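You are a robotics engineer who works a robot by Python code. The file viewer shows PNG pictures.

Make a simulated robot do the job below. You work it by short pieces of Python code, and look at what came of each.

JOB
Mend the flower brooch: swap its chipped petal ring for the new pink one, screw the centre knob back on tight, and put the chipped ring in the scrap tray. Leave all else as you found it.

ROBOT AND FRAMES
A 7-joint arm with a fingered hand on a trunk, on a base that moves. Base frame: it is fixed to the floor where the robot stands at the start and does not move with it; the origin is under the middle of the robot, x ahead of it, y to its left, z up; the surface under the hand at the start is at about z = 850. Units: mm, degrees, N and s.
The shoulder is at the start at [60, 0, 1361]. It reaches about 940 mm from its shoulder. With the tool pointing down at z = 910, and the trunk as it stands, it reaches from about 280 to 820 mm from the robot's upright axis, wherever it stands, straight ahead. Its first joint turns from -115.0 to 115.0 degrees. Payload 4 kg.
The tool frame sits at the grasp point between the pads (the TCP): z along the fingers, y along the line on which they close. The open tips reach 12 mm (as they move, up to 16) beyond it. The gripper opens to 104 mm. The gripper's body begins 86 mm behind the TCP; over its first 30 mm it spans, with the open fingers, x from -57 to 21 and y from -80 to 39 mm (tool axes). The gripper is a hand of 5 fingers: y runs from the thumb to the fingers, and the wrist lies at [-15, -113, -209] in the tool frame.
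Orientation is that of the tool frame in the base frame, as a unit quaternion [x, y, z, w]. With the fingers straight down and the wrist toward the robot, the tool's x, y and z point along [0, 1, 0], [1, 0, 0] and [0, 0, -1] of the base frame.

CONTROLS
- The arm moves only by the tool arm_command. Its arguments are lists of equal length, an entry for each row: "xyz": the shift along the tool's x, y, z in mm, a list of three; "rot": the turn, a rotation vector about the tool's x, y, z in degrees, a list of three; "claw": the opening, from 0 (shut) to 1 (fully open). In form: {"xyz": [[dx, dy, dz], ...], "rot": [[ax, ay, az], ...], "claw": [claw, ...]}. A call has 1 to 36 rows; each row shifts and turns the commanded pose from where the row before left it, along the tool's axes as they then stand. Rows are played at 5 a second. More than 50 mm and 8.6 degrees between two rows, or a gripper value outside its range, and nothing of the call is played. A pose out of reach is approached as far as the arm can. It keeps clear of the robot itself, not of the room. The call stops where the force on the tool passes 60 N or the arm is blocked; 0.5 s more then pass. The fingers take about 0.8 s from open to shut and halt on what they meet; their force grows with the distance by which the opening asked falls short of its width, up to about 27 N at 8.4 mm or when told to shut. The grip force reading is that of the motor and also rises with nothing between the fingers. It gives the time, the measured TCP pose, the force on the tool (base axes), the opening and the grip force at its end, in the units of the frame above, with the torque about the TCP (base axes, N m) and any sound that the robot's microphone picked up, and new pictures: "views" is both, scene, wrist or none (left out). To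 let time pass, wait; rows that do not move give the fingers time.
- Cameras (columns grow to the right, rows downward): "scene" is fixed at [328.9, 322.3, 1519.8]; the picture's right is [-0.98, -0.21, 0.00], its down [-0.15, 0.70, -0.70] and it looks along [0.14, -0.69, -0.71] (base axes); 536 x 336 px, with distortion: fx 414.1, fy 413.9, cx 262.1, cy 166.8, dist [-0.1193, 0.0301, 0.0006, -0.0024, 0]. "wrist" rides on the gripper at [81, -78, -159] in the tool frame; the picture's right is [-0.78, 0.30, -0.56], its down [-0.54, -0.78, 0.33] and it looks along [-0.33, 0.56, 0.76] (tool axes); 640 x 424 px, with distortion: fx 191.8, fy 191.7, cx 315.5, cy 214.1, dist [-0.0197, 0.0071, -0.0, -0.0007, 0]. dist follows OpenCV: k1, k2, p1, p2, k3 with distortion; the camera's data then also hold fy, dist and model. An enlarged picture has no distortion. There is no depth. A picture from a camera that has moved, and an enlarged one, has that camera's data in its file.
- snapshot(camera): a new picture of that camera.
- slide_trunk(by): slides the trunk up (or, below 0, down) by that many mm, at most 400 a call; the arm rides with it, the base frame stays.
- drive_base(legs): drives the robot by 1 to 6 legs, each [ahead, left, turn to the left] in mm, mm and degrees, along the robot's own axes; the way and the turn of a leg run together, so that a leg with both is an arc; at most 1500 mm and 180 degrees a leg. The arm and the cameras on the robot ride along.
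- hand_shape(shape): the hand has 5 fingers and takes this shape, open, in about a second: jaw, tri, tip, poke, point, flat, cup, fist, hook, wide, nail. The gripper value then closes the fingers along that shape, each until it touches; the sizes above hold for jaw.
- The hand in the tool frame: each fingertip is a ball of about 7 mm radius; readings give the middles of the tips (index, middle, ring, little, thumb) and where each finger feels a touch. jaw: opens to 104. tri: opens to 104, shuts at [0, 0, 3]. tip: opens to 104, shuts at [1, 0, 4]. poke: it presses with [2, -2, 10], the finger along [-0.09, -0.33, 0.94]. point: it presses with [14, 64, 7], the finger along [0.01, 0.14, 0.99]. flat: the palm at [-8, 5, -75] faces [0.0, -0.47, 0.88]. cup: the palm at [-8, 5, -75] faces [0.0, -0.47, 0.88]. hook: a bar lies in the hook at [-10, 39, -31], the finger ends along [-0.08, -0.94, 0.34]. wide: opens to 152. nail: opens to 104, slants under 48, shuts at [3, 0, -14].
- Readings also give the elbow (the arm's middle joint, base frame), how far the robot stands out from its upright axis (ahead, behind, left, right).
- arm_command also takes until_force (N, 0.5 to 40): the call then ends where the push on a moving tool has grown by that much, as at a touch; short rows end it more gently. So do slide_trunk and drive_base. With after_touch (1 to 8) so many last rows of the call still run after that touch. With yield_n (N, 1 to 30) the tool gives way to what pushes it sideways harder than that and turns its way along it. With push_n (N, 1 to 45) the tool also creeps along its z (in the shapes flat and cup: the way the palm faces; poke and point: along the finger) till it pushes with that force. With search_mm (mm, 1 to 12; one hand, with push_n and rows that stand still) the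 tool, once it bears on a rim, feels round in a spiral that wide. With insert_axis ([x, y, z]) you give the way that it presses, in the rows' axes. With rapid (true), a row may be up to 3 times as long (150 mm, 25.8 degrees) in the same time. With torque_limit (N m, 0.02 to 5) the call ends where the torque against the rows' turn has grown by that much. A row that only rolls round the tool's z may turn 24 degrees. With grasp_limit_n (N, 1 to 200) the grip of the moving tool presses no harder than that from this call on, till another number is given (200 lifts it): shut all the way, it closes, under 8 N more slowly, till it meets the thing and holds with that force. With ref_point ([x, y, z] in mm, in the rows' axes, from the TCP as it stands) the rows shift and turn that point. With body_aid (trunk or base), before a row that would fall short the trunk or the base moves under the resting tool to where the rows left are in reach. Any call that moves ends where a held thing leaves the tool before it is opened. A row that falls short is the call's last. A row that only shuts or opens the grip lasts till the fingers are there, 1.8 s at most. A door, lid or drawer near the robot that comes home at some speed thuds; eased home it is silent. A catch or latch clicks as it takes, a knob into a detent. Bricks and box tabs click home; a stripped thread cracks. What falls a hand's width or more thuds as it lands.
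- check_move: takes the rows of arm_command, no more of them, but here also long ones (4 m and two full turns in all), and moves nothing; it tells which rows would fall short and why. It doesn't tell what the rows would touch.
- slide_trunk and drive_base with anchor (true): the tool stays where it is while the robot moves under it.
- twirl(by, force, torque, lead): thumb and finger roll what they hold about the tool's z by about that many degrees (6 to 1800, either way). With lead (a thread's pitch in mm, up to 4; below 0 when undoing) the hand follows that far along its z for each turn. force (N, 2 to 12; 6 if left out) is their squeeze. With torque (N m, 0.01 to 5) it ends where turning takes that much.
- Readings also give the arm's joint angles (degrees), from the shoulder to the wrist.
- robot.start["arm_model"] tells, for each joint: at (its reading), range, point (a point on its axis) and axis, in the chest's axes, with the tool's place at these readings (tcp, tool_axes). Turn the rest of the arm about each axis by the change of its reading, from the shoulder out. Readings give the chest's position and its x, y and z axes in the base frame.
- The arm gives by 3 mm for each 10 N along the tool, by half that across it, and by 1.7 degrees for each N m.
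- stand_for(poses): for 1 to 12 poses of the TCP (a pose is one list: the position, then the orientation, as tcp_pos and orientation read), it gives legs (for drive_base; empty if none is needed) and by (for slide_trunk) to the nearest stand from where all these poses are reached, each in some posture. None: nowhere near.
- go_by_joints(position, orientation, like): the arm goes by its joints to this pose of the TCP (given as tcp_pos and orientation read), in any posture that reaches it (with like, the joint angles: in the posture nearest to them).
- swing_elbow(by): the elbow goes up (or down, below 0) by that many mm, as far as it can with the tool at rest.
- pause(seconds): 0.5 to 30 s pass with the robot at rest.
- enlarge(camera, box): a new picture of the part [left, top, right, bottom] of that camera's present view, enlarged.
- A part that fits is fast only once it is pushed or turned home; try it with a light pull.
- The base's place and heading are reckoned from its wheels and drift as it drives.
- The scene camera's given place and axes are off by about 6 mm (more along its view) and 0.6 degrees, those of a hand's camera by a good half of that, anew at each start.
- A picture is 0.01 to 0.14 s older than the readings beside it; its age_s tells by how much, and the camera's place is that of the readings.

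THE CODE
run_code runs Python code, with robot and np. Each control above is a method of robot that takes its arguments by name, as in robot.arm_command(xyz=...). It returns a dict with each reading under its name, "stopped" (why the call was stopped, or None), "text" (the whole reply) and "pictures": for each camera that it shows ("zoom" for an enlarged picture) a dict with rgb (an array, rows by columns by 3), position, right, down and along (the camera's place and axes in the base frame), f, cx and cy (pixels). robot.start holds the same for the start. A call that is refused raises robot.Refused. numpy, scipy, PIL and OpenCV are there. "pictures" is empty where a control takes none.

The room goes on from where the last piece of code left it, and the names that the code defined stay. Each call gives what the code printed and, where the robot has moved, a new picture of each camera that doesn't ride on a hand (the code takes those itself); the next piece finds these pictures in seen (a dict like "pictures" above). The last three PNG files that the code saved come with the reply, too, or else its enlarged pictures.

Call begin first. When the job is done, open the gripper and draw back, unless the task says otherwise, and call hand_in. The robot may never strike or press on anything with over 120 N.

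Request:
begin()

```text
The code runs in /workdir/runs/start0.
t: 0.0
tcp_pos: [310.3, -332.2, 1059.3]
orientation: [0.707, 0.707, 0.001, -0.001]
contact_force: [-0.3, 0.1, -0.1]
wrist_torque: [0.02, 0.03, 0.02]
width: 103.5
grip_force: 0.1
shape: jaw
fingertips: [[5.6, 57.9, 2.6], [-11.2, 59.2, 3.6], [-27.8, 59.4, 0.5], [-42.5, 57.2, -18.8], [0.0, -58.9, 2.2]]
joint angles: [93.9, 52.3, 29.8, 113.6, 56.3, 15.3, -130.8]
elbow: [40.2, -276.7, 1572.1]
trunk travel left (down, up): [-941.0, 49.0]
robot x, y, heading: [-0.3, 1.2, -0.0]
stands out: [386.0, 276.0, 276.0, 405.0]
chest position: [1.1, -1.6, 1361.4]
chest axes: [[1.0, 0.0, -0.0003], [0.0, 1.0, 0.0009], [0.0003, -0.0009, 1.0]]
at 0 s; pictures: scene
```

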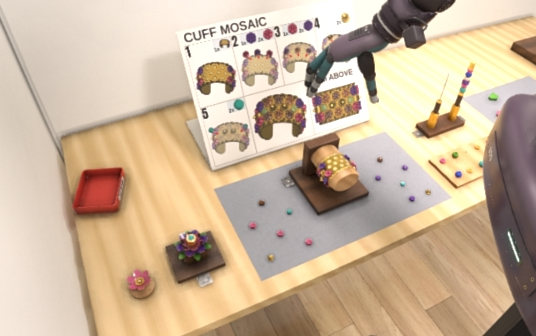

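```python
import numpy as np, cv2
from PIL import Image
print(robot.start.keys())
print({k:v for k,v in robot.start['pictures']['scene'].items() if k!='rgb'})
print(robot.start['arm_model'])
r=robot.enlarge(camera='scene', box=[110,215,240,305])
Image.fromarray(r['pictures']['zoom']['rgb']).save('a.png')
print(r['text'])
r=robot.enlarge(camera='scene', box=[50,140,270,320])
Image.fromarray(r['pictures']['zoom']['rgb']).save('b.png')
r=robot.snapshot(camera='wrist')
Image.fromarray(r['pictures']['wrist']['rgb']).save('c.png')
print({k:v for k,v in r['pictures']['wrist'].items() if k!='rgb'})
```

```text
dict_keys(['stopped', 'text', 't', 'tcp_pos', 'orientation', 'contact_force', 'wrist_torque', 'width', 'grip_force', 'shape', 'fingertips', 'joint angles', 'elbow', 'trunk travel left (down, up)', 'robot x, y, heading', 'stands out', 'chest position', 'chest axes', 'pictures', 'arm_model'])
{'position': array([ 328.9,  322.3, 1519.8]), 'right': array([-0.9784, -0.2068,  0.    ]), 'down': array([-0.1476,  0.6984, -0.7004]), 'along': array([ 0.1448, -0.6852, -0.7138]), 'f': 414.1, 'cx': 262.1, 'cy': 166.8, 'fy': 413.9, 'dist': array([-0.1193,  0.0301,  0.0006, -0.0024,  0.    ]), 'model': 'radial', 'age_s': 0.123}
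{'at': [93.87, 52.34, 29.8, 113.59, 56.27, 15.28, -130.8], 'range': [[-112.0, 112.0], [-18.0, 155.0], [-147.0, 147.0], [2.0, 152.0], [-164.0, 164.0], [-115.0, 115.0], [-172.0, 172.0]], 'point': [[59.6, 1.2, -99.9], [59.6, 1.3, 0.1], [53.9, -81.6, 64.4], [40.8, -275.0, 214.2], [90.4, -297.4, 116.4], [196.0, -345.1, -91.6], [238.1, -345.1, -147.4]], 'axis': [[0.0003, -0.0009, -1.0], [0.9977, -0.0675, 0.0004], [-0.0536, -0.7892, 0.6117], [0.8861, 0.2448, 0.3935], [0.4433, -0.2003, -0.8737], [0.6044, -0.653, 0.4564], [0.6021, -0.0007, -0.7984]], 'slides': [False, False, False, False, False, False, False], 'tcp': [309.5, -330.3, -300.8], 'tool_axes': [[0.0, 1.0, -0.0009], [1.0, 0.0, 0.0004], [0.0004, -0.0009, -1.0]]}
3.54 times; it has an f, cx and cy of its own
{'position': array([ 231.1, -253. , 1217.8]), 'right': array([ 0.2971, -0.7767,  0.5554]), 'down': array([-0.7771, -0.5347, -0.3321]), 'along': array([ 0.5549, -0.333 , -0.7624]), 'f': 191.8, 'cx': 315.5, 'cy': 214.1, 'fy': 191.7, 'dist': array([-0.0197,  0.0071, -0.    , -0.0007,  0.    ]), 'model': 'radial', 'age_s': 0.021}
at 0 s; pictures: a.png, b.png, c.png
```

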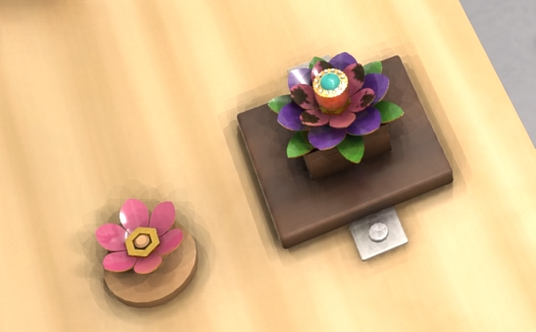

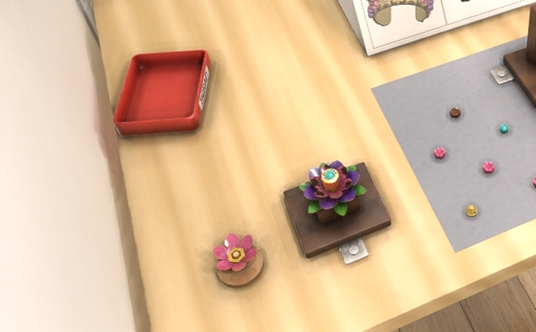

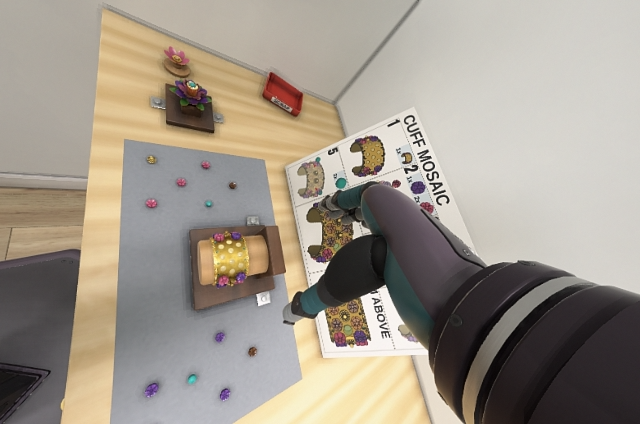

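```python
from scipy.spatial.transform import Rotation as R
np.set_printoptions(precision=2, suppress=True, linewidth=160)
def ray(p,u,v):
    if 'dist' in p and p['dist'] is not None and np.any(p['dist']):
        K=np.array([[p['f'],0,p['cx']],[0,p.get('fy',p['f']),p['cy']],[0,0,1]])
        x,y=cv2.undistortPoints(np.array([[[u,v]]],float),K,np.array(p['dist'],float))[0,0]
    else:
        x=(u-p['cx'])/p['f']; y=(v-p['cy'])/p.get('fy',p['f'])
    d=x*np.array(p['right'])+y*np.array(p['down'])+np.array(p['along'])
    return np.array(p['position'],float), d/np.linalg.norm(d)
def onz(p,u,v,z):
    o,d=ray(p,u,v); return o+d*(z-o[2])/d[2]
def proj(p,X):
    X=np.atleast_2d(np.array(X,float))-p['position']
    c=np.stack([X@p['right'],X@p['down'],X@p['along']],1)
    K=np.array([[p['f'],0,p['cx']],[0,p.get('fy',p['f']),p['cy']],[0,0,1]])
    dist=np.array(p['dist'],float) if 'dist' in p and p['dist'] is not None else np.zeros(5)
    return cv2.projectPoints(c,np.zeros(3),np.zeros(3),K,dist)[0][:,0]
def tri(rays):
    A=np.zeros((3,3));b=np.zeros(3)
    for o,d in rays:
        M=np.eye(3)-np.outer(d,d);A+=M;b+=M@o
    X=np.linalg.solve(A,b)
    return X,[float(np.linalg.norm((np.eye(3)-np.outer(d,d))@(X-o))) for o,d in rays]
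def save(p,name,scale=1):
    im=Image.fromarray(p['rgb'])
    if scale!=1: im=im.resize((int(im.width*scale),int(im.height*scale)),Image.LANCZOS)
    im.save(name)
def zoom(cam,box,name=None,scale=1):
    p=robot.enlarge(camera=cam,box=[float(b) for b in box])['pictures']['zoom']
    if name: save(p,name,scale)
    return p
def snap(cam,name=None,scale=1):
    p=robot.snapshot(camera=cam)['pictures'][cam]
    if name: save(p,name,scale)
    return p
S0=snap('scene');W0=snap('wrist')
za=zoom('scene',[162,222,222,270],'a.png',2)
zb=zoom('scene',[112,258,172,306],'b.png',2)
zc=zoom('wrist',[140,35,240,135],'c.png',2)
for p in (za,zb,zc): print(p['rgb'].shape,{k:v for k,v in p.items() if k!='rgb'})
```

```text
(332, 536, 3) {'position': array([ 328.9,  322.3, 1519.8]), 'right': array([-0.98, -0.21,  0.  ]), 'down': array([-0.15,  0.7 , -0.7 ]), 'along': array([ 0.14, -0.69, -0.71]), 'f': 2792.8, 'cx': 744.9, 'cy': -373.4, 'age_s': 0.123}
(332, 536, 3) {'position': array([ 328.9,  322.3, 1519.8]), 'right': array([-0.98, -0.21,  0.  ]), 'down': array([-0.15,  0.7 , -0.7 ]), 'along': array([ 0.14, -0.69, -0.71]), 'f': 2704.6, 'cx': 1067.4, 'cy': -602.0, 'age_s': 0.123}
(422, 640, 3) {'position': array([ 231.1, -253. , 1217.8]), 'right': array([ 0.3 , -0.78,  0.56]), 'down': array([-0.78, -0.53, -0.33]), 'along': array([ 0.55, -0.33, -0.76]), 'f': 795.0, 'cx': 844.9, 'cy': 752.0, 'age_s': 0.021}
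at 0 s; pictures: a.png, b.png, c.png
```

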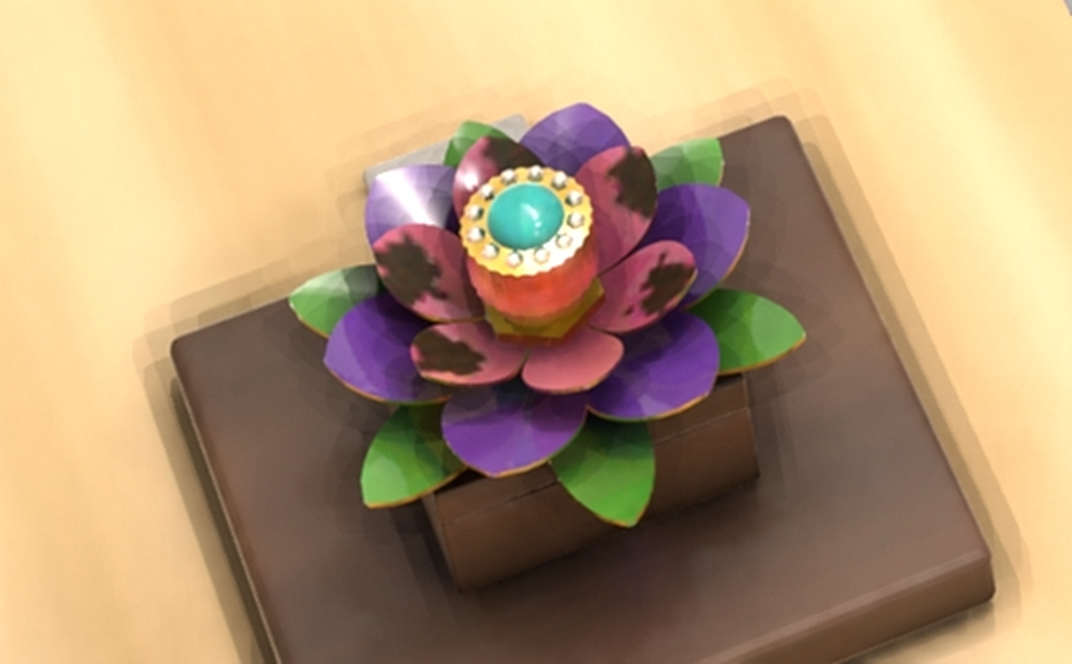

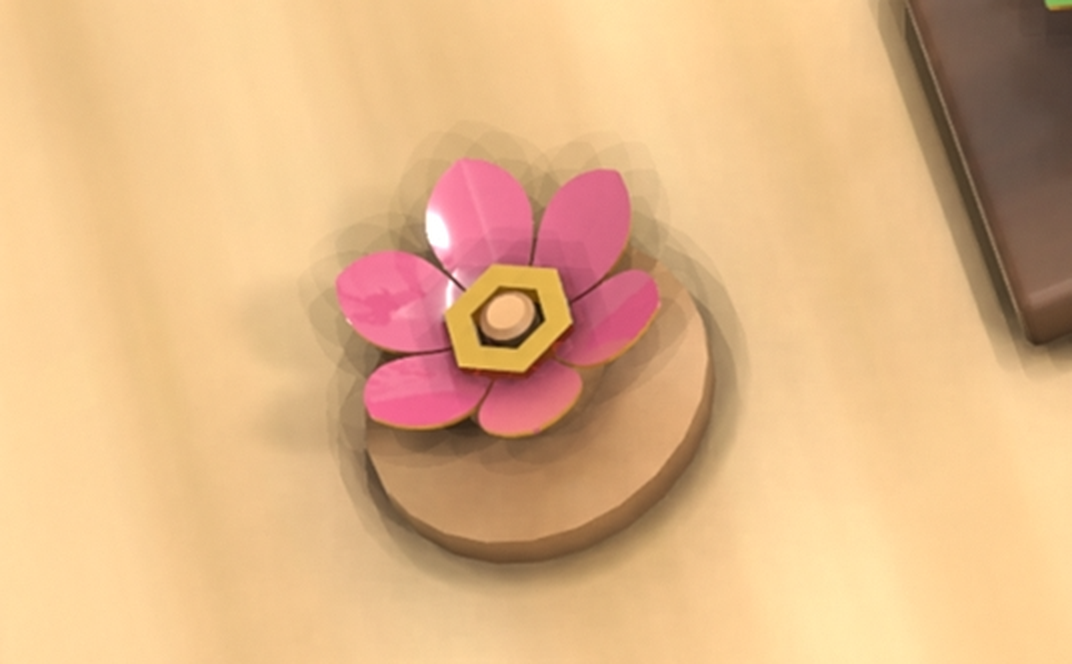

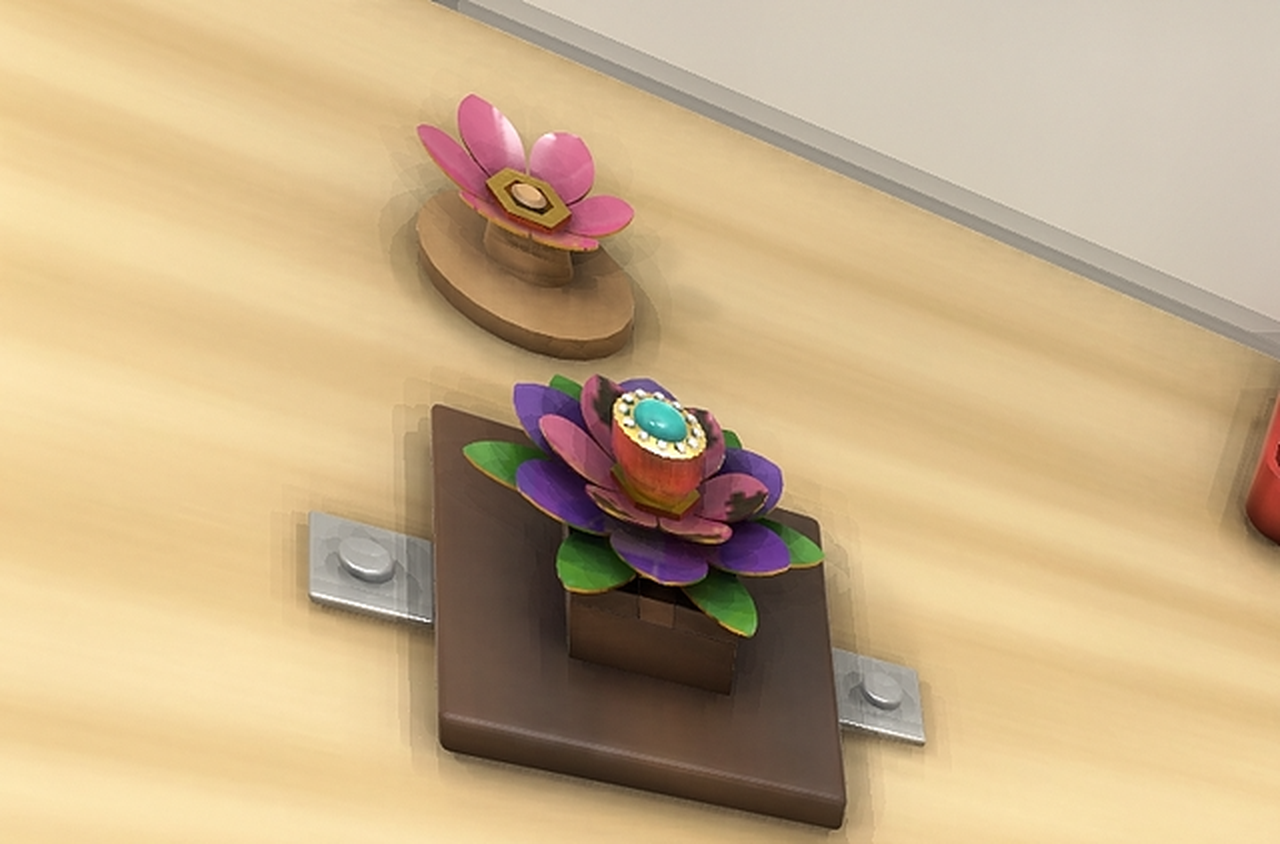

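```python
print('gem',tri([ray(za,526/2,216/2),ray(zc,660/2,420/2)]))
print('peg',tri([ray(zb,508/2,313/2),ray(zc,528/2,195/2)]))
print('tray',onz(S0,100,191,855), onz(W0,284,95,855))
for uv in [(78,170),(123,168),(118,211),(73,212)]: print(onz(S0,*uv,870))
print('table corner', onz(S0,62,137,850),onz(S0,100,335,850),onz(S0,185,335,850),onz(S0,485,200,850))
print('tab bolt',tri([ray(S0,205,281),ray(zc,366/2,555/2)]))
print('board', onz(W0,286,168,850), onz(S0,212,170,850), onz(S0,368,120,850), onz(S0,188,125,850))
print(robot.start['text'])
```

```text
gem (array([541.1 , -66.99, 906.19]), [0.3263521691605572, 0.3263521691606247])
peg (array([616.42,  13.87, 863.9 ]), [0.9915124270823821, 0.9915124270824662])
tray [ 791.02 -171.89  855.  ] [ 787.9  -180.22  855.  ]
[ 859.68 -207.08  870.  ]
[ 761.6  -234.14  870.  ]
[ 718.78 -119.4   870.  ]
[809.11 -96.6  870.  ]
table corner [ 976.91 -319.72  850.  ] [646.78 117.98 850.  ] [508.4   85.14 850.  ] [ -31.63 -322.28  850.  ]
tab bolt (array([509.32, -22.32, 844.  ]), [2.31164041353629, 2.3116404135363027])
board [ 564.58 -293.55  850.  ] [ 573.02 -287.47  850.  ] [ 232.25 -542.87  850.  ] [ 678.53 -426.87  850.  ]
t: 0.0
tcp_pos: [310.3, -332.2, 1059.3]
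orientation: [0.707, 0.707, 0.001, -0.001]
contact_force: [-0.3, 0.1, -0.1]
wrist_torque: [0.02, 0.03, 0.02]
width: 103.5
grip_force: 0.1
shape: jaw
fingertips: [[5.6, 57.9, 2.6], [-11.2, 59.2, 3.6], [-27.8, 59.4, 0.5], [-42.5, 57.2, -18.8], [0.0, -58.9, 2.2]]
joint angles: [93.9, 52.3, 29.8, 113.6, 56.3, 15.3, -130.8]
elbow: [40.2, -276.7, 1572.1]
trunk travel left (down, up): [-941.0, 49.0]
robot x, y, heading: [-0.3, 1.2, -0.0]
stands out: [386.0, 276.0, 276.0, 405.0]
chest position: [1.1, -1.6, 1361.4]
chest axes: [[1.0, 0.0, -0.0003], [0.0, 1.0, 0.0009], [0.0003, -0.0009, 1.0]]
at 0 s; pictures: none, as the robot has not moved
```

```python
ST={'r':robot.start,'claw':1.0}
def upd(r):
    if 'tcp_pos' in r: ST['r']=r
    return r
def pose():
    r=ST['r']; return np.array(r['tcp_pos'],float), R.from_quat(r['orientation'])
R0=R.from_matrix(np.array([[0,1,0],[1,0,0],[0,0,-1]]).T)
def RY(yaw): return R.from_euler('z',yaw,degrees=True)*R0
def rows_to(pos,rot=None,step=30,astep=6,start=None,nmin=1):
    p,q=start if start is not None else pose()
    if rot is None: rot=q
    pos=np.array(pos,float)
    rv=(q.inv()*rot).as_rotvec()
    n=int(max(nmin,np.ceil(np.linalg.norm(pos-p)/step),np.ceil(np.degrees(np.linalg.norm(rv))/astep)))
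    xyz=[];rr=[]
    for i in range(n):
        qi=q*R.from_rotvec(rv*i/n)
        xyz.append(qi.inv().apply((pos-p)/n).tolist()); rr.append(np.degrees(rv/n).tolist())
    return xyz,rr
def brief(r):
    q=R.from_quat(r['orientation']); e=(q*R0.inv()).as_rotvec(degrees=True)
    print('stop:',r.get('stopped'),'| pos',r['tcp_pos'],'rv',e,'F',r['contact_force'],'T',r['wrist_torque'],'w',r['width'],'g',r['grip_force'])
    std=('t:','tcp_pos','orientation','contact_force','wrist_torque','width','grip_force','shape','fingertips','joint angles','elbow','trunk travel','robot x','stands out','chest')
    for l in r['text'].split('\n'):
        if not l.startswith(std): print('   ',l)
def goto(pos,rot=None,claw=None,step=30,astep=6,hold=0,quiet=False,**kw):
    xyz,rr=rows_to(pos,rot,step,astep)
    if claw is not None: ST['claw']=claw
    xyz+= [[0,0,0]]*hold; rr+=[[0,0,0]]*hold
    for i in range(0,len(xyz),36):
        r=upd(robot.arm_command(xyz=xyz[i:i+36],rot=rr[i:i+36],claw=[ST['claw']]*len(xyz[i:i+36]),**kw))
        if r['stopped']: break
    if not quiet or r['stopped']: brief(r)
    return r
def chk(pos,rot=None):
    xyz,rr=rows_to(pos,rot,45,8)
    print(robot.check_move(xyz=xyz,rot=rr,claw=[ST['claw']]*len(xyz))['text'])
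chk([480,-120,1060],R0)
chk([541,-67,1000],R0)
chk([541,-67,900],R0)
```

```text
every row is in reach
fingertips at the last pose, as now bent (base frame): [[537.0, -113.0, 1057.0], [538.0, -130.0, 1056.0], [538.0, -147.0, 1060.0], [536.0, -162.0, 1079.0], [420.0, -119.0, 1058.0]]
every row is in reach
fingertips at the last pose, as now bent (base frame): [[598.0, -61.0, 997.0], [599.0, -78.0, 996.0], [599.0, -95.0, 1000.0], [597.0, -109.0, 1019.0], [481.0, -67.0, 998.0]]
every row is in reach
fingertips at the last pose, as now bent (base frame): [[598.0, -61.0, 897.0], [599.0, -78.0, 896.0], [599.0, -95.0, 900.0], [597.0, -110.0, 919.0], [481.0, -67.0, 898.0]]
at 0 s; pictures: scene
```

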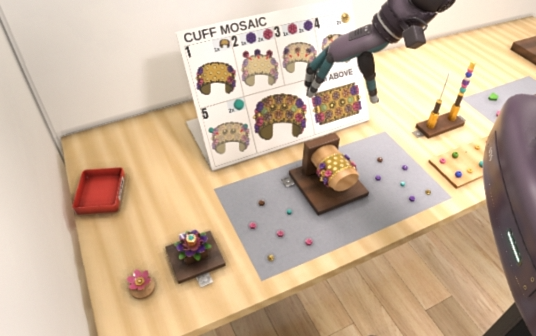

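```python
goto([380,-220,1065],R0)
goto([530,-67,1010],R0)
r=upd(robot.hand_shape(shape='tip')); print(r['text'])
W1=snap('wrist','a.png',2)
print(proj(W1,[[541,-67,906],[616,14,864]]))
```

```text
stop: None | pos [380.1, -218.6, 1064.8] rv [0.16 0.   0.  ] F [0.2, 0.0, 0.2] T [-0.02, 0.0, 0.01] w 103.5 g 0.1
    joints allow a turn about the tool's z of: [340.0, -200.0]
stop: None | pos [528.5, -68.0, 1010.9] rv [-0.41  0.24  0.  ] F [0.5, 0.8, -0.2] T [-0.01, 0.02, 0.03] w 103.5 g 0.0
    joints allow a turn about the tool's z of: [80.0, -30.0]
t: 5.3
tcp_pos: [528.6, -67.9, 1010.6]
orientation: [0.707, 0.707, -0.003, 0.002]
contact_force: [0.0, 0.2, 0.4]
wrist_torque: [0.0, -0.01, -0.01]
width: 103.4
grip_force: 0.0
shape: tip
fingertips: [[0.1, 57.8, 2.8], [-8.3, -2.9, -45.1], [-25.4, -7.5, -53.4], [-36.2, -9.0, -57.3], [0.0, -58.9, 2.2]]
joint angles: [66.7, 91.4, 64.8, 112.1, 40.9, -47.5, -110.9]
elbow: [200.5, -318.4, 1356.3]
trunk travel left (down, up): [-941.0, 49.0]
robot x, y, heading: [-0.3, 1.2, -0.0]
stands out: [596.0, 276.0, 276.0, 399.0]
chest position: [1.5, 0.1, 1363.9]
chest axes: [[1.0, 0.0, -0.0012], [0.0, 1.0, 0.0005], [0.0012, -0.0005, 1.0]]
[[275.61 255.2 ]
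 [243.6  197.57]]
at 5 s; pictures: scene, a.png
```

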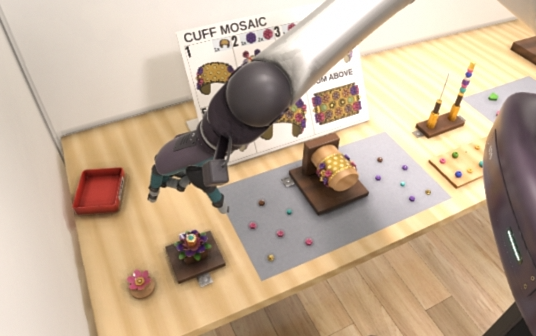

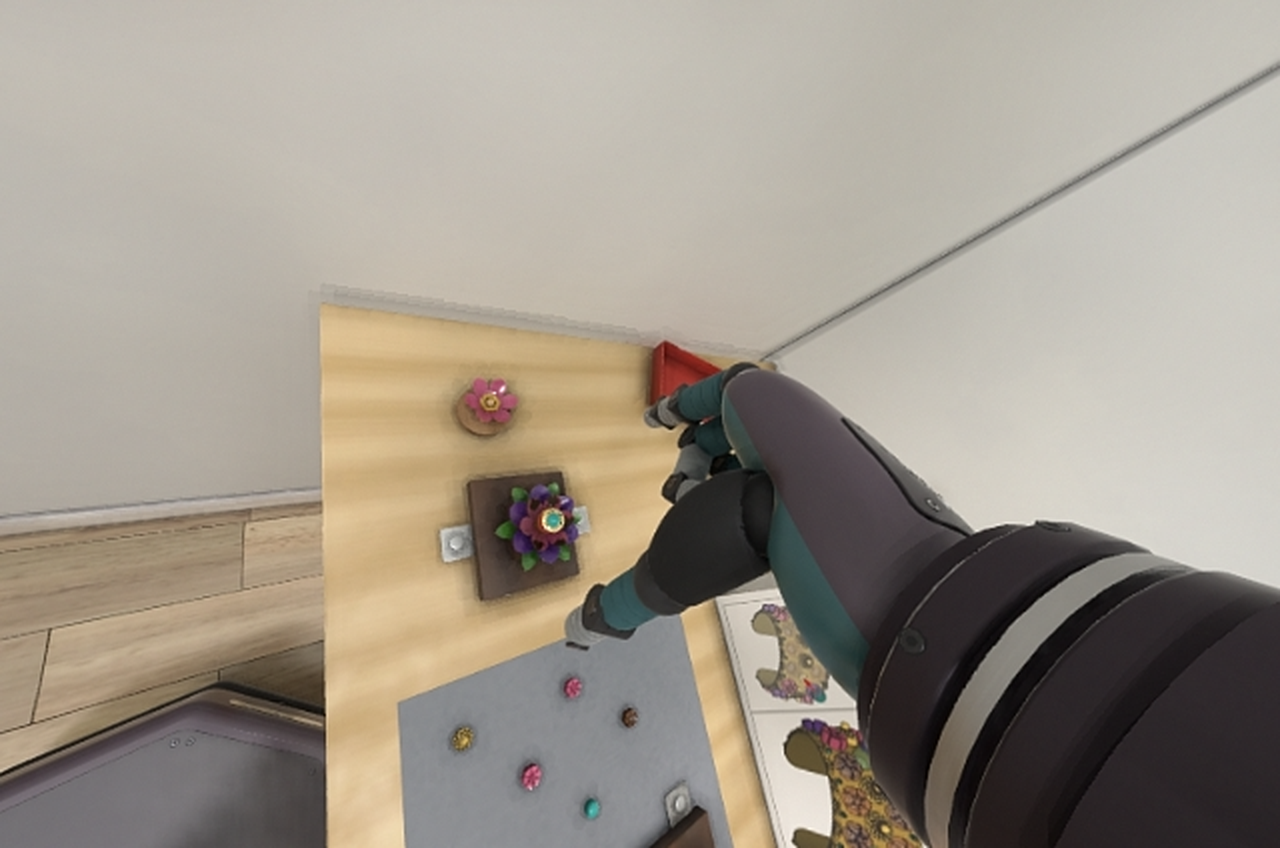

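```python
def zat(cam,X,half,name=None,scale=1,base=None):
    b=base if base is not None else snap(cam)
    u,v=proj(b,X)[0]
    H,Wd=b['rgb'].shape[:2]
    hw=half*Wd/H
    p=zoom(cam,[max(0,u-hw),max(0,v-half),min(Wd,u+hw),min(H,v+half)],name,scale)
    p['tcp']=np.array(ST['r']['tcp_pos']); p['q']=np.array(ST['r']['orientation'])
    return p
z1a=zat('wrist',[541,-67,895],36,'a.png',2)
z1b=zat('wrist',[616,14,860],36,'b.png',2)
print({k:v for k,v in z1a.items() if k!='rgb'})
```

```text
{'position': array([ 450. ,   14.4, 1170. ]), 'right': array([ 0.3 , -0.77,  0.56]), 'down': array([-0.78, -0.54, -0.33]), 'along': array([ 0.56, -0.34, -0.76]), 'f': 1117.0, 'cx': 571.0, 'cy': -36.7, 'age_s': 0.016, 'tcp': array([ 528.6,  -67.9, 1010.6]), 'q': array([ 0.71,  0.71, -0.  ,  0.  ])}
at 5 s; pictures: a.png, b.png
```

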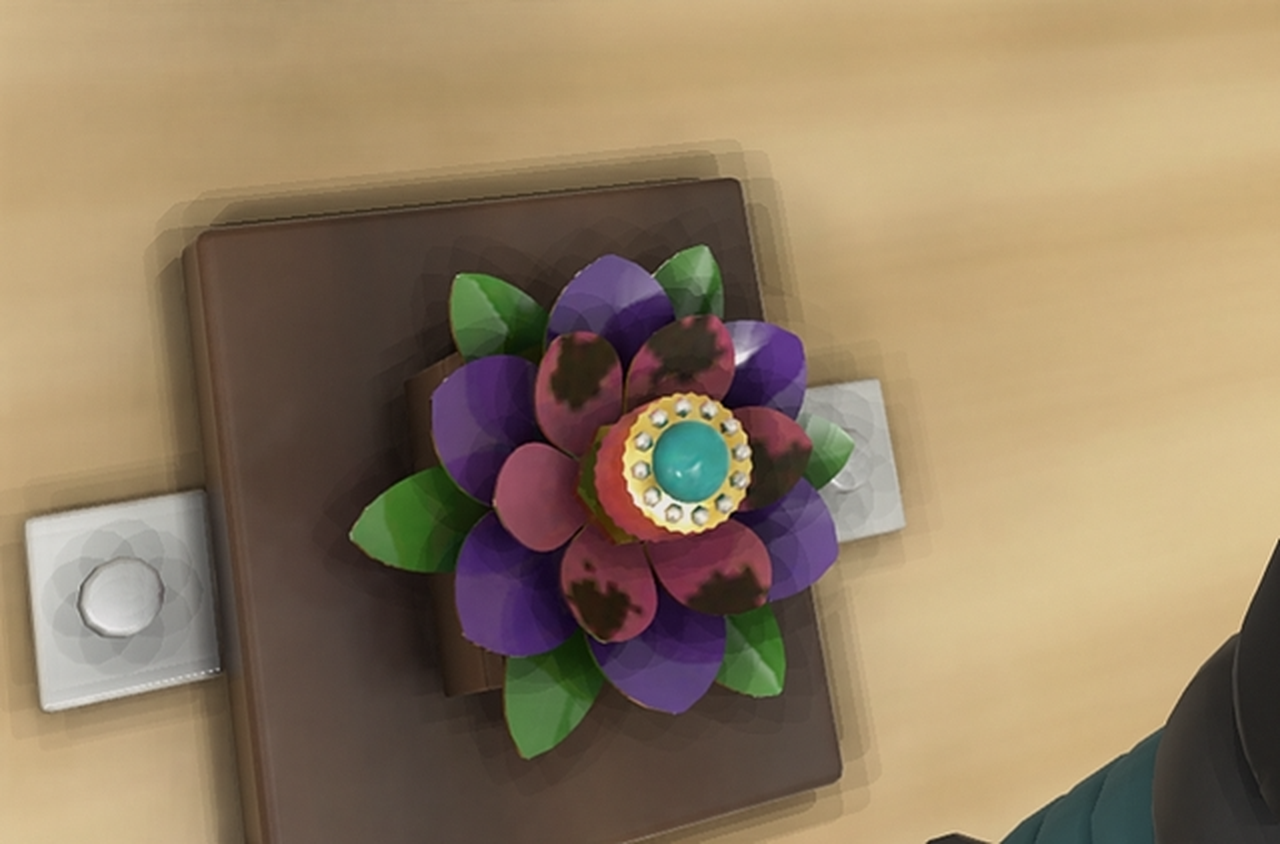

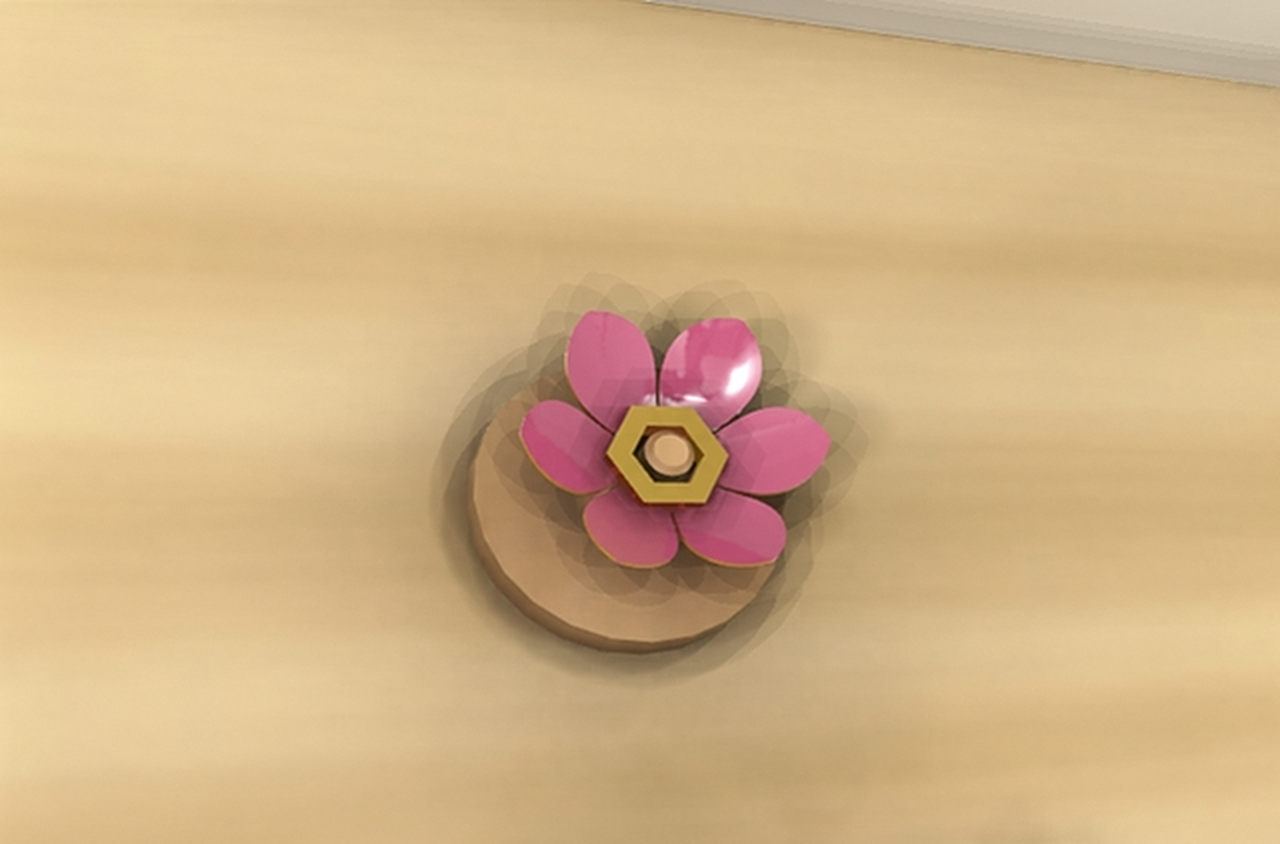

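```python
G=np.array([541,-67,903.]);P=np.array([616,14,862.])
views=[(z1a,z1b)]
def view():
    upd(robot.pause(seconds=0.5))
    b=snap('wrist')
    a=zat('wrist',G,36,base=b); c=zat('wrist',P,36,base=b)
    views.append((a,c)); return a,c
for pos,yaw in [([541,-67,960],0),([541,-67,960],-35),([541,-67,960],-70),([541,-67,960],22),([600,-120,965],0),([590,-10,960],0)]:
    r=goto(pos,RY(yaw),claw=0.5)
    if r['stopped']: break
    view()
def sheet(ims,name,cols=3):
    h=max(i.shape[0] for i in ims); w=max(i.shape[1] for i in ims)
    rows=(len(ims)+cols-1)//cols
    out=np.zeros((rows*h,cols*w,3),np.uint8)
    for k,i in enumerate(ims): out[(k//cols)*h:(k//cols)*h+i.shape[0],(k%cols)*w:(k%cols)*w+i.shape[1]]=i
    Image.fromarray(out).save(name)
sheet([v[0]['rgb'] for v in views[1:]],'a.png'); sheet([v[1]['rgb'] for v in views[1:]],'b.png')
```

```text
stop: None | pos [540.7, -68.4, 959.3] rv [ 0.   -0.16  0.  ] F [-0.1, 0.4, 0.6] T [-0.02, -0.01, -0.01] w 51.2 g 0.1
    joints allow a turn about the tool's z of: [40.0, -190.0]
stop: None | pos [541.7, -65.2, 959.0] rv [  0.08   0.25 -34.97] F [-0.7, -0.5, -0.2] T [-0.01, 0.01, 0.01] w 51.2 g 0.0
    joints allow a turn about the tool's z of: [10.0, -230.0]
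stop: None | pos [540.6, -67.6, 960.8] rv [  0.     0.   -69.85] F [-0.2, -0.3, 0.0] T [-0.03, 0.0, -0.02] w 51.0 g 0.1
    joints allow a turn about the tool's z of: [0.0, -260.0]
stop: None | pos [541.5, -67.0, 959.9] rv [-0.24 -0.24 21.76] F [0.6, -0.1, -0.2] T [0.01, 0.02, 0.02] w 51.0 g 0.1
    joints allow a turn about the tool's z of: [80.0, -170.0]
stop: None | pos [599.5, -118.9, 966.4] rv [ 0.24 -0.24  0.  ] F [-0.4, 0.0, 0.5] T [0.0, -0.01, -0.01] w 51.0 g 0.0
    joints allow a turn about the tool's z of: [230.0, -160.0]
stop: None | pos [590.4, -12.1, 960.2] rv [0.08 0.41 0.  ] F [-0.4, 0.4, -0.4] T [0.04, 0.0, -0.04] w 51.0 g 0.0
    joints allow a turn about the tool's z of: [210.0, -170.0]
at 20 s; pictures: scene, a.png, b.png
```

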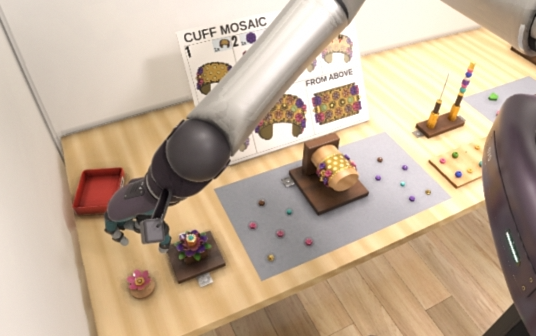

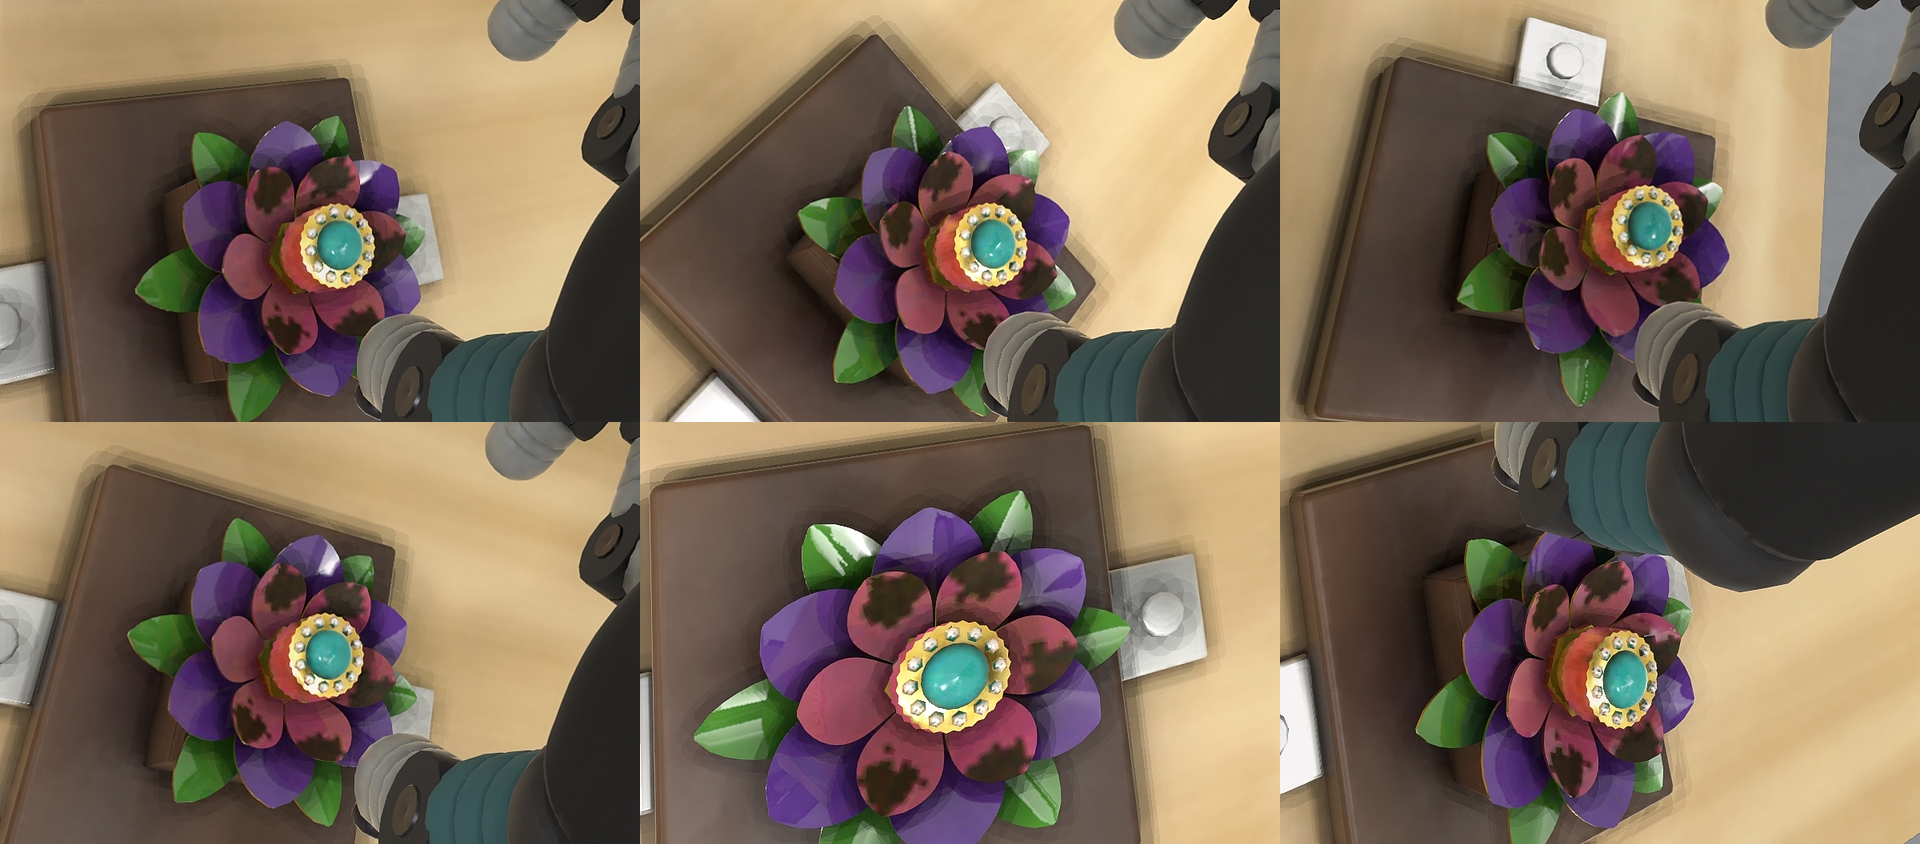

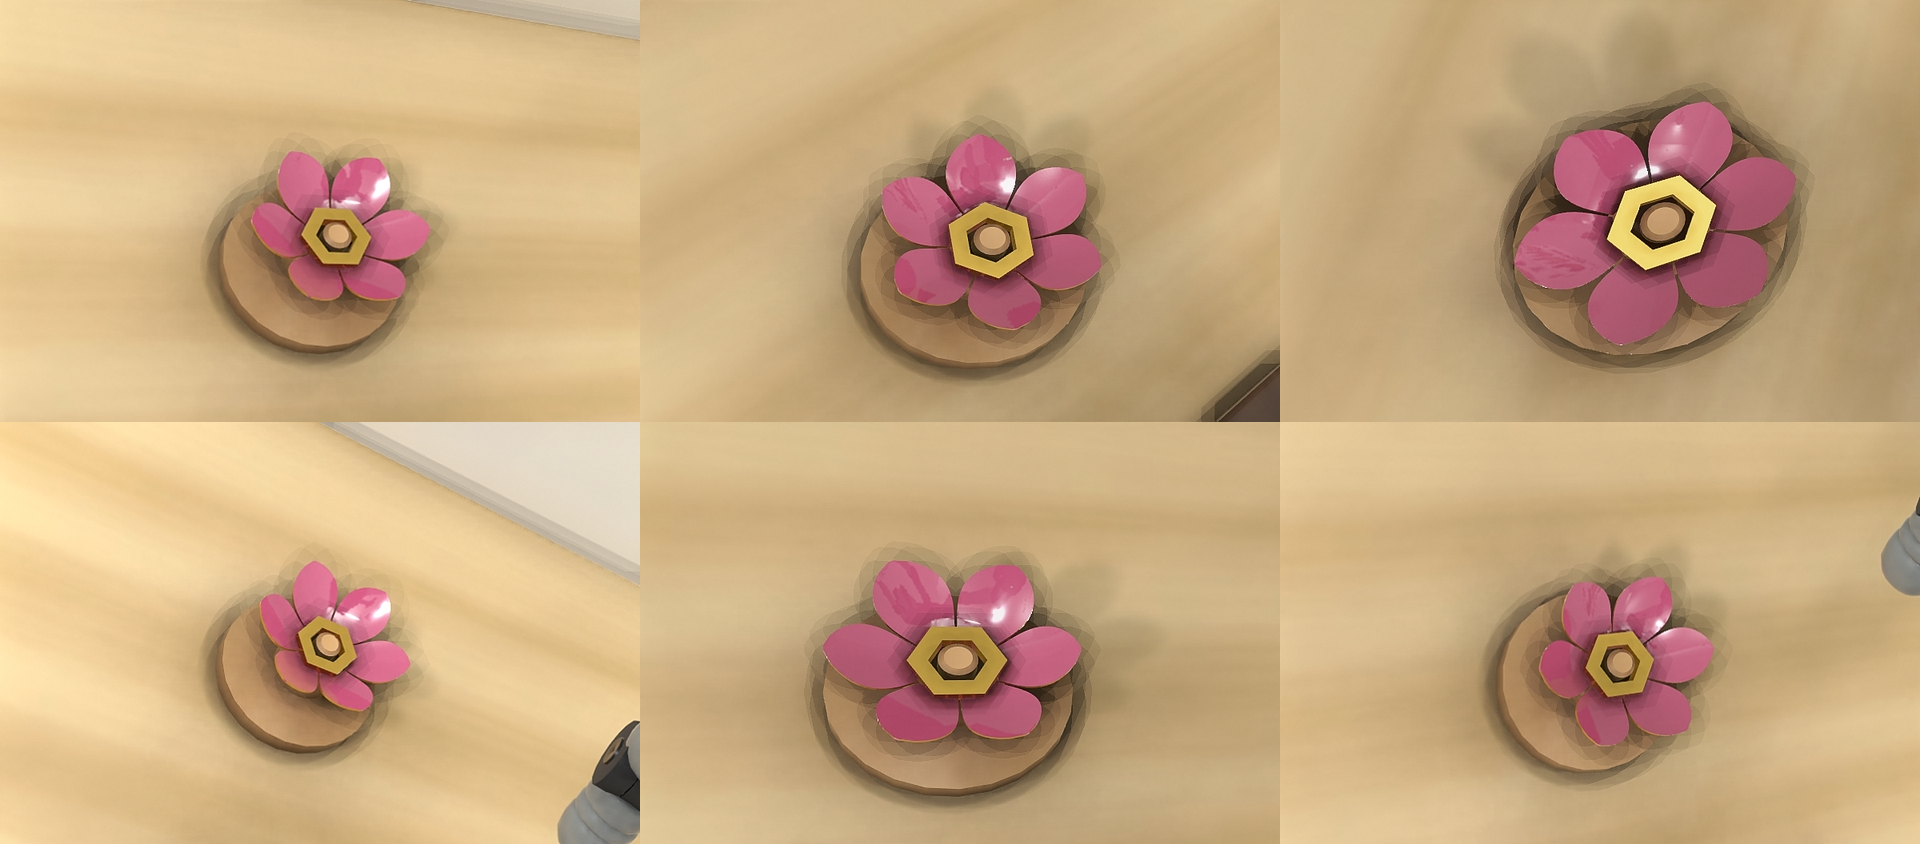

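```python
from scipy import ndimage as ndi
from scipy.optimize import least_squares
def blob(mask,near,minsz=100):
    m=ndi.binary_fill_holes(ndi.binary_closing(mask,iterations=1))
    m=ndi.binary_opening(m,iterations=2)
    l,n=ndi.label(m); best=None
    for i in range(1,n+1):
        ys,xs=np.nonzero(l==i)
        if len(xs)<minsz: continue
        d=np.hypot(xs.mean()-near[0],ys.mean()-near[1])
        if best is None or d<best[0]: best=(d,xs.mean(),ys.mean(),l==i)
    return best[1:]
def gem_c(p,near=(330,230)):
    h=cv2.cvtColor(p['rgb'],cv2.COLOR_RGB2HSV)
    return blob((h[...,0]>72)&(h[...,0]<100)&(h[...,1]>60)&(h[...,2]>80),near)
def hub_c(p,near=(330,230)):
    h=cv2.cvtColor(p['rgb'],cv2.COLOR_RGB2HSV)
    return blob((h[...,0]>20)&(h[...,0]<35)&(h[...,1]>125)&(h[...,2]>120),near)
obs=[]
for a,c in views:
    u,v,m=gem_c(a); u2,v2,m2=hub_c(c)
    print(round(u,1),round(v,1),m.sum(),round(u2,1),round(v2,1),m2.sum())
    obs.append((a,0,u,v)); obs.append((c,1,u2,v2))
def corr(p,x):
    # x: camera offset in tool axes (3), rotation (deg, 3) in tool axes
    q=R.from_quat(p['q']); D=q*R.from_rotvec(x[3:6],degrees=True)*q.inv()
    o=dict(p); o['position']=p['position']+q.apply(x[:3])
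    for k in ('right','down','along'): o[k]=D.apply(p[k])
    return o
def res(x):
    out=[]
    for p,k,u,v in obs:
        X=x[6+3*k:9+3*k]; pc=corr(p,x)
        d=(X-pc['position'])@pc['along']
        out+=list((proj(pc,X)[0]-[u,v])*d/p['f']/0.25)
    out+=list(x[:3]/3)+list(x[3:6]/0.3)
    return np.array(out)
s=least_squares(res,np.r_[np.zeros(6),G,P]); print(s.x); print(s.fun[:-6].reshape(-1,4)*0.25)
print(np.sqrt(np.diag(np.linalg.inv(s.jac.T@s.jac))))
CAL=s.x[:6]
```

```text
345.0 230.5 1164 333.3 226.8 1954
339.7 244.7 1632 335.8 235.8 2612
353.3 243.5 1541 350.5 240.0 4284
370.9 225.7 1433 379.1 222.7 6087
328.3 231.9 1637 326.8 222.9 1965
314.8 253.8 3230 316.7 238.1 4775
345.0 258.1 1786 339.4 241.4 2939
[  0.08   0.44  -0.78   0.01   0.17  -0.12 534.16 -68.13 913.71 607.62  10.19 872.8 ]
[[ 0.1  -0.16  0.15  0.27]
 [-0.5  -1.02 -0.47 -1.01]
 [ 0.48 -0.78  0.64 -0.62]
 [-0.09  0.44 -0.06  0.65]
 [-0.25  0.35 -0.16  0.5 ]
 [ 0.38  0.67  0.33 -0.04]
 [-0.26  0.4  -0.28  0.33]]
[0.64 0.63 2.96 0.14 0.15 0.1  0.18 0.18 3.01 0.23 0.23 3.05]
at 20 s; pictures: none, as the robot has not moved
```

```python
NV=len(views)
def corr2(p,x,dv):
    o=corr(p,x); o['position']=o['position']+dv[:3]
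    D=R.from_rotvec(dv[3:6],degrees=True)
    for k in ('right','down','along'): o[k]=D.apply(o[k])
    return o
def res2(x):
    out=[]
    for i,(p,k,u,v) in enumerate(obs):
        X=x[6+3*k:9+3*k]; pc=corr2(p,x,x[12+6*(i//2):18+6*(i//2)])
        d=(X-pc['position'])@pc['along']
        out+=list((proj(pc,X)[0]-[u,v])*d/p['f']/0.1)
    out+=list(x[:3]/3)+list(x[3:6]/0.3)
    out+=list((x[12:].reshape(-1,6)/[.4,.4,.4,.1,.1,.1]).ravel())
    return np.array(out)
s2=least_squares(res2,np.r_[s.x,np.zeros(6*NV)]); print(s2.x[:12]); print(s2.x[12:].reshape(-1,6)); print(np.sqrt(np.diag(np.linalg.inv(s2.jac.T@s2.jac)))[:12])
CAL=s2.x[:6]; G=s2.x[6:9].copy(); P=s2.x[9:12].copy()
VA=[corr2(v[0],CAL,s2.x[12+6*i:18+6*i]) for i,v in enumerate(views)]
VB=[corr2(v[1],CAL,s2.x[12+6*i:18+6*i]) for i,v in enumerate(views)]
def pol(X,C):
    d=X-C; return np.array([np.hypot(d[0],d[1]),np.degrees(np.arctan2(d[1],d[0])),X[2]])
print('new ring tips')
for pts in [[(0,(830/2,440/2)),(1,(430,230)),(2,(1083-640,172)),(5,(1081-640,650-422)),(4,(388,593-422))],
            [(0,(830/2,440/2)),(1,(430,230)),(2,(1101-640,265)),(5,(1081-640,650-422))],
            [(0,(830/2,440/2)),(1,(430,230)),(5,(1081-640,650-422)),(6,(1713-1280,645-422))],
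            [(0,(593/2,311/2)),(1,(293,152)),(5,(889-640,562-422)),(4,(316,561-422))],
            [(0,(746/2,320/2)),(1,(381,159)),(5,(1025-640,567-422)),(4,(388,593-422))]]:
    X,e=tri([ray(VB[i],*uv) for i,uv in pts]); print(pol(X,P),np.round(e,2))
def ortho(p,C,z,half=30,ppm=12):
    n=int(2*half*ppm); g=(np.arange(n)-n/2+.5)/ppm
    # picture: up = +x base, left = +y base
    yy,xx=np.meshgrid(-g,-g)
    X=np.stack([C[0]+xx.ravel(),C[1]+yy.ravel(),np.full(n*n,z)],1)-p['position']
    c=np.stack([X@p['right'],X@p['down'],X@p['along']],1)
    u=p['f']*c[:,0]/c[:,2]+p['cx']; v=p.get('fy',p['f'])*c[:,1]/c[:,2]+p['cy']
    return cv2.remap(p['rgb'],u.reshape(n,n).astype(np.float32),v.reshape(n,n).astype(np.float32),cv2.INTER_CUBIC)
def grid(im,ppm=12,step=5):
    im=im.copy(); n=im.shape[0]; c=n//2
    for rr in range(step,int(n/2/ppm)+1,step): cv2.circle(im,(c,c),int(rr*ppm),(0,255,255),1)
    cv2.line(im,(c,0),(c,n),(0,255,255),1); cv2.line(im,(0,c),(n,c),(0,255,255),1)
    return im
sheet([grid(ortho(VB[3],P,P[2],26)),grid(ortho(VA[5],G,G[2]-10,26))],'a.png',2)
```

```text
[  0.42   0.73  -0.2    0.2    0.16  -0.21 534.14 -68.21 911.72 607.96  10.67 869.88]
[[ 0.27 -0.05 -0.26 -0.06  0.02  0.04]
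 [ 0.3   0.39 -0.15  0.09 -0.04  0.06]
 [ 0.28 -0.24  0.02 -0.07 -0.05  0.04]
 [-0.16  0.18 -0.17  0.06  0.05  0.02]
 [-0.18 -0.06 -0.22 -0.03  0.07 -0.04]
 [-0.32 -0.49  0.8  -0.03 -0.07 -0.08]
 [-0.2   0.27 -0.02  0.08  0.04 -0.01]]
[0.84 1.07 2.99 0.21 0.16 0.22 0.51 0.47 3.22 0.65 0.63 3.4 ]
new ring tips
[ 13.26 -85.22 900.09] [ 3.09  4.31  2.65  7.6  11.86]
[  17.78 -111.18  904.46] [ 2.84  1.46 10.09  8.5 ]
[ 21.86 -53.04 875.28] [0.15 0.24 0.47 0.45]
[ 20.05  67.71 878.99] [0.32 0.04 0.19 0.1 ]
[ 22.6    3.82 875.3 ] [0.02 0.03 0.53 0.57]
at 20 s; pictures: a.png
```

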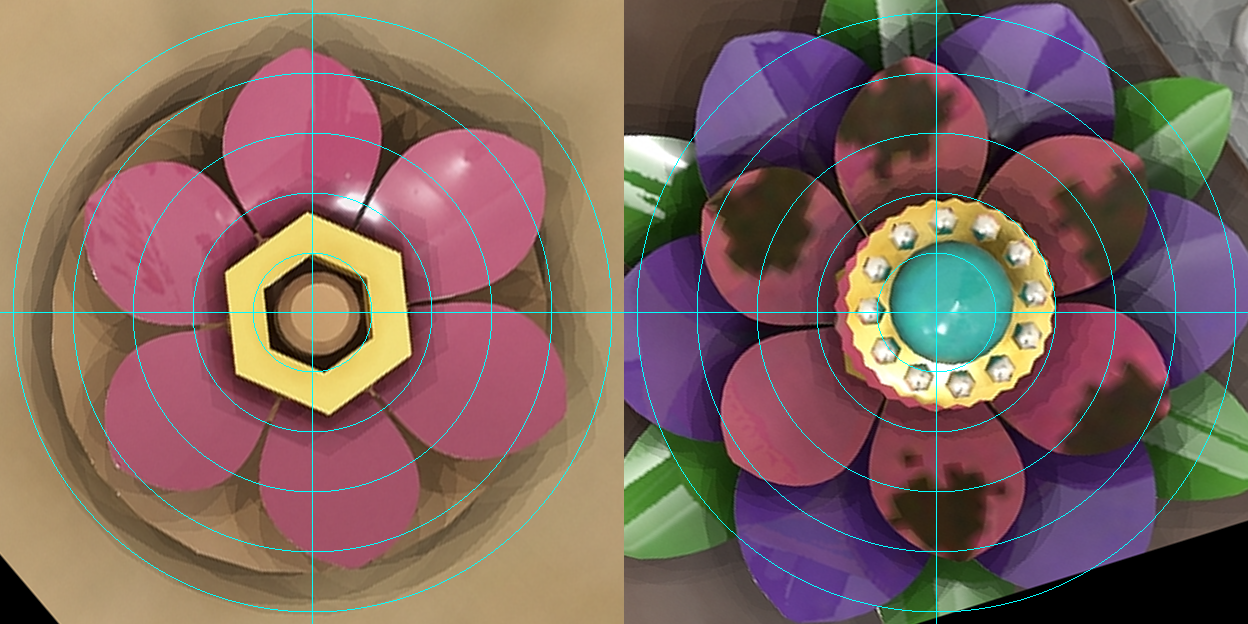

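```python
goto([620,-130,960],R0,claw=0.0)
r=goto([620,-130,880],R0); print(r['fingertips'])
r=goto([620,-130,850],R0,step=1.0,until_force=1.5)
r=upd(robot.pause(seconds=1)); brief(r); print(r['fingertips'])
b=snap('wrist')
tz=zat('wrist',np.array(r['tcp_pos'])+[0,0,-4],36,'a.png',2,base=b)
q=R.from_quat(r['orientation']); tips=np.array(r['tcp_pos'])+q.apply(r['fingertips'])
print(2*proj(corr(tz,CAL),tips[[0,4]]), 2*proj(tz,tips[[0,4]]))
sz=zat('scene',np.array(r['tcp_pos'])+[6,0,-10],28,'b.png',2)
print(2*proj(sz,tips[[0,4]]))
```

```text
stop: None | pos [618.9, -129.5, 959.1] rv [-0.24 -0.24  0.  ] F [-0.2, -0.3, -0.6] T [0.0, -0.04, -0.02] w 13.4 g 0.1
    joints allow a turn about the tool's z of: [170.0, -10.0]
stop: None | pos [619.8, -129.2, 880.5] rv [-0.08  0.24  0.  ] F [0.0, -0.4, -0.3] T [-0.02, 0.01, 0.0] w 0.3 g 27.0
    joints allow a turn about the tool's z of: [40.0, -100.0]
[[2.1, 2.1, 3.3], [-8.8, -2.7, -51.7], [-24.5, -7.6, -60.3], [-36.1, -6.7, -66.1], [-3.9, -4.1, 1.9]]
stop: stopped in row 23: the force on the tool changed by as much as was asked; the commanded pose now lies on the row's line, as far along as the tool got | pos [620.3, -129.0, 859.1] rv [-0.08  0.24  0.  ] F [-0.3, 0.8, 0.7] T [-0.01, 0.0, 0.03] w 0.3 g 26.6
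    joints allow a turn about the tool's z of: [20.0, -90.0]
    stopped in row 23: the force on the tool changed by as much as was asked; the commanded pose now lies on the row's line, as far along as the tool got
stop: None | pos [620.6, -130.3, 859.8] rv [-0.08  0.24  0.  ] F [0.3, -0.6, -0.2] T [0.02, -0.01, -0.02] w 0.3 g 26.9
    mean force: [0.05, -0.02, 0.06]
[[3.4, -6.1, 0.9], [-9.8, -4.4, -47.8], [-25.4, -7.2, -55.0], [-36.0, -7.3, -62.0], [-7.1, 1.6, -0.4]]
[[615.54 470.11]
 [746.9  445.17]] [[604.99 459.36]
 [736.21 434.34]]
[[592.09 323.07]
 [570.78 263.36]]
at 30 s; pictures: scene, a.png, b.png
```

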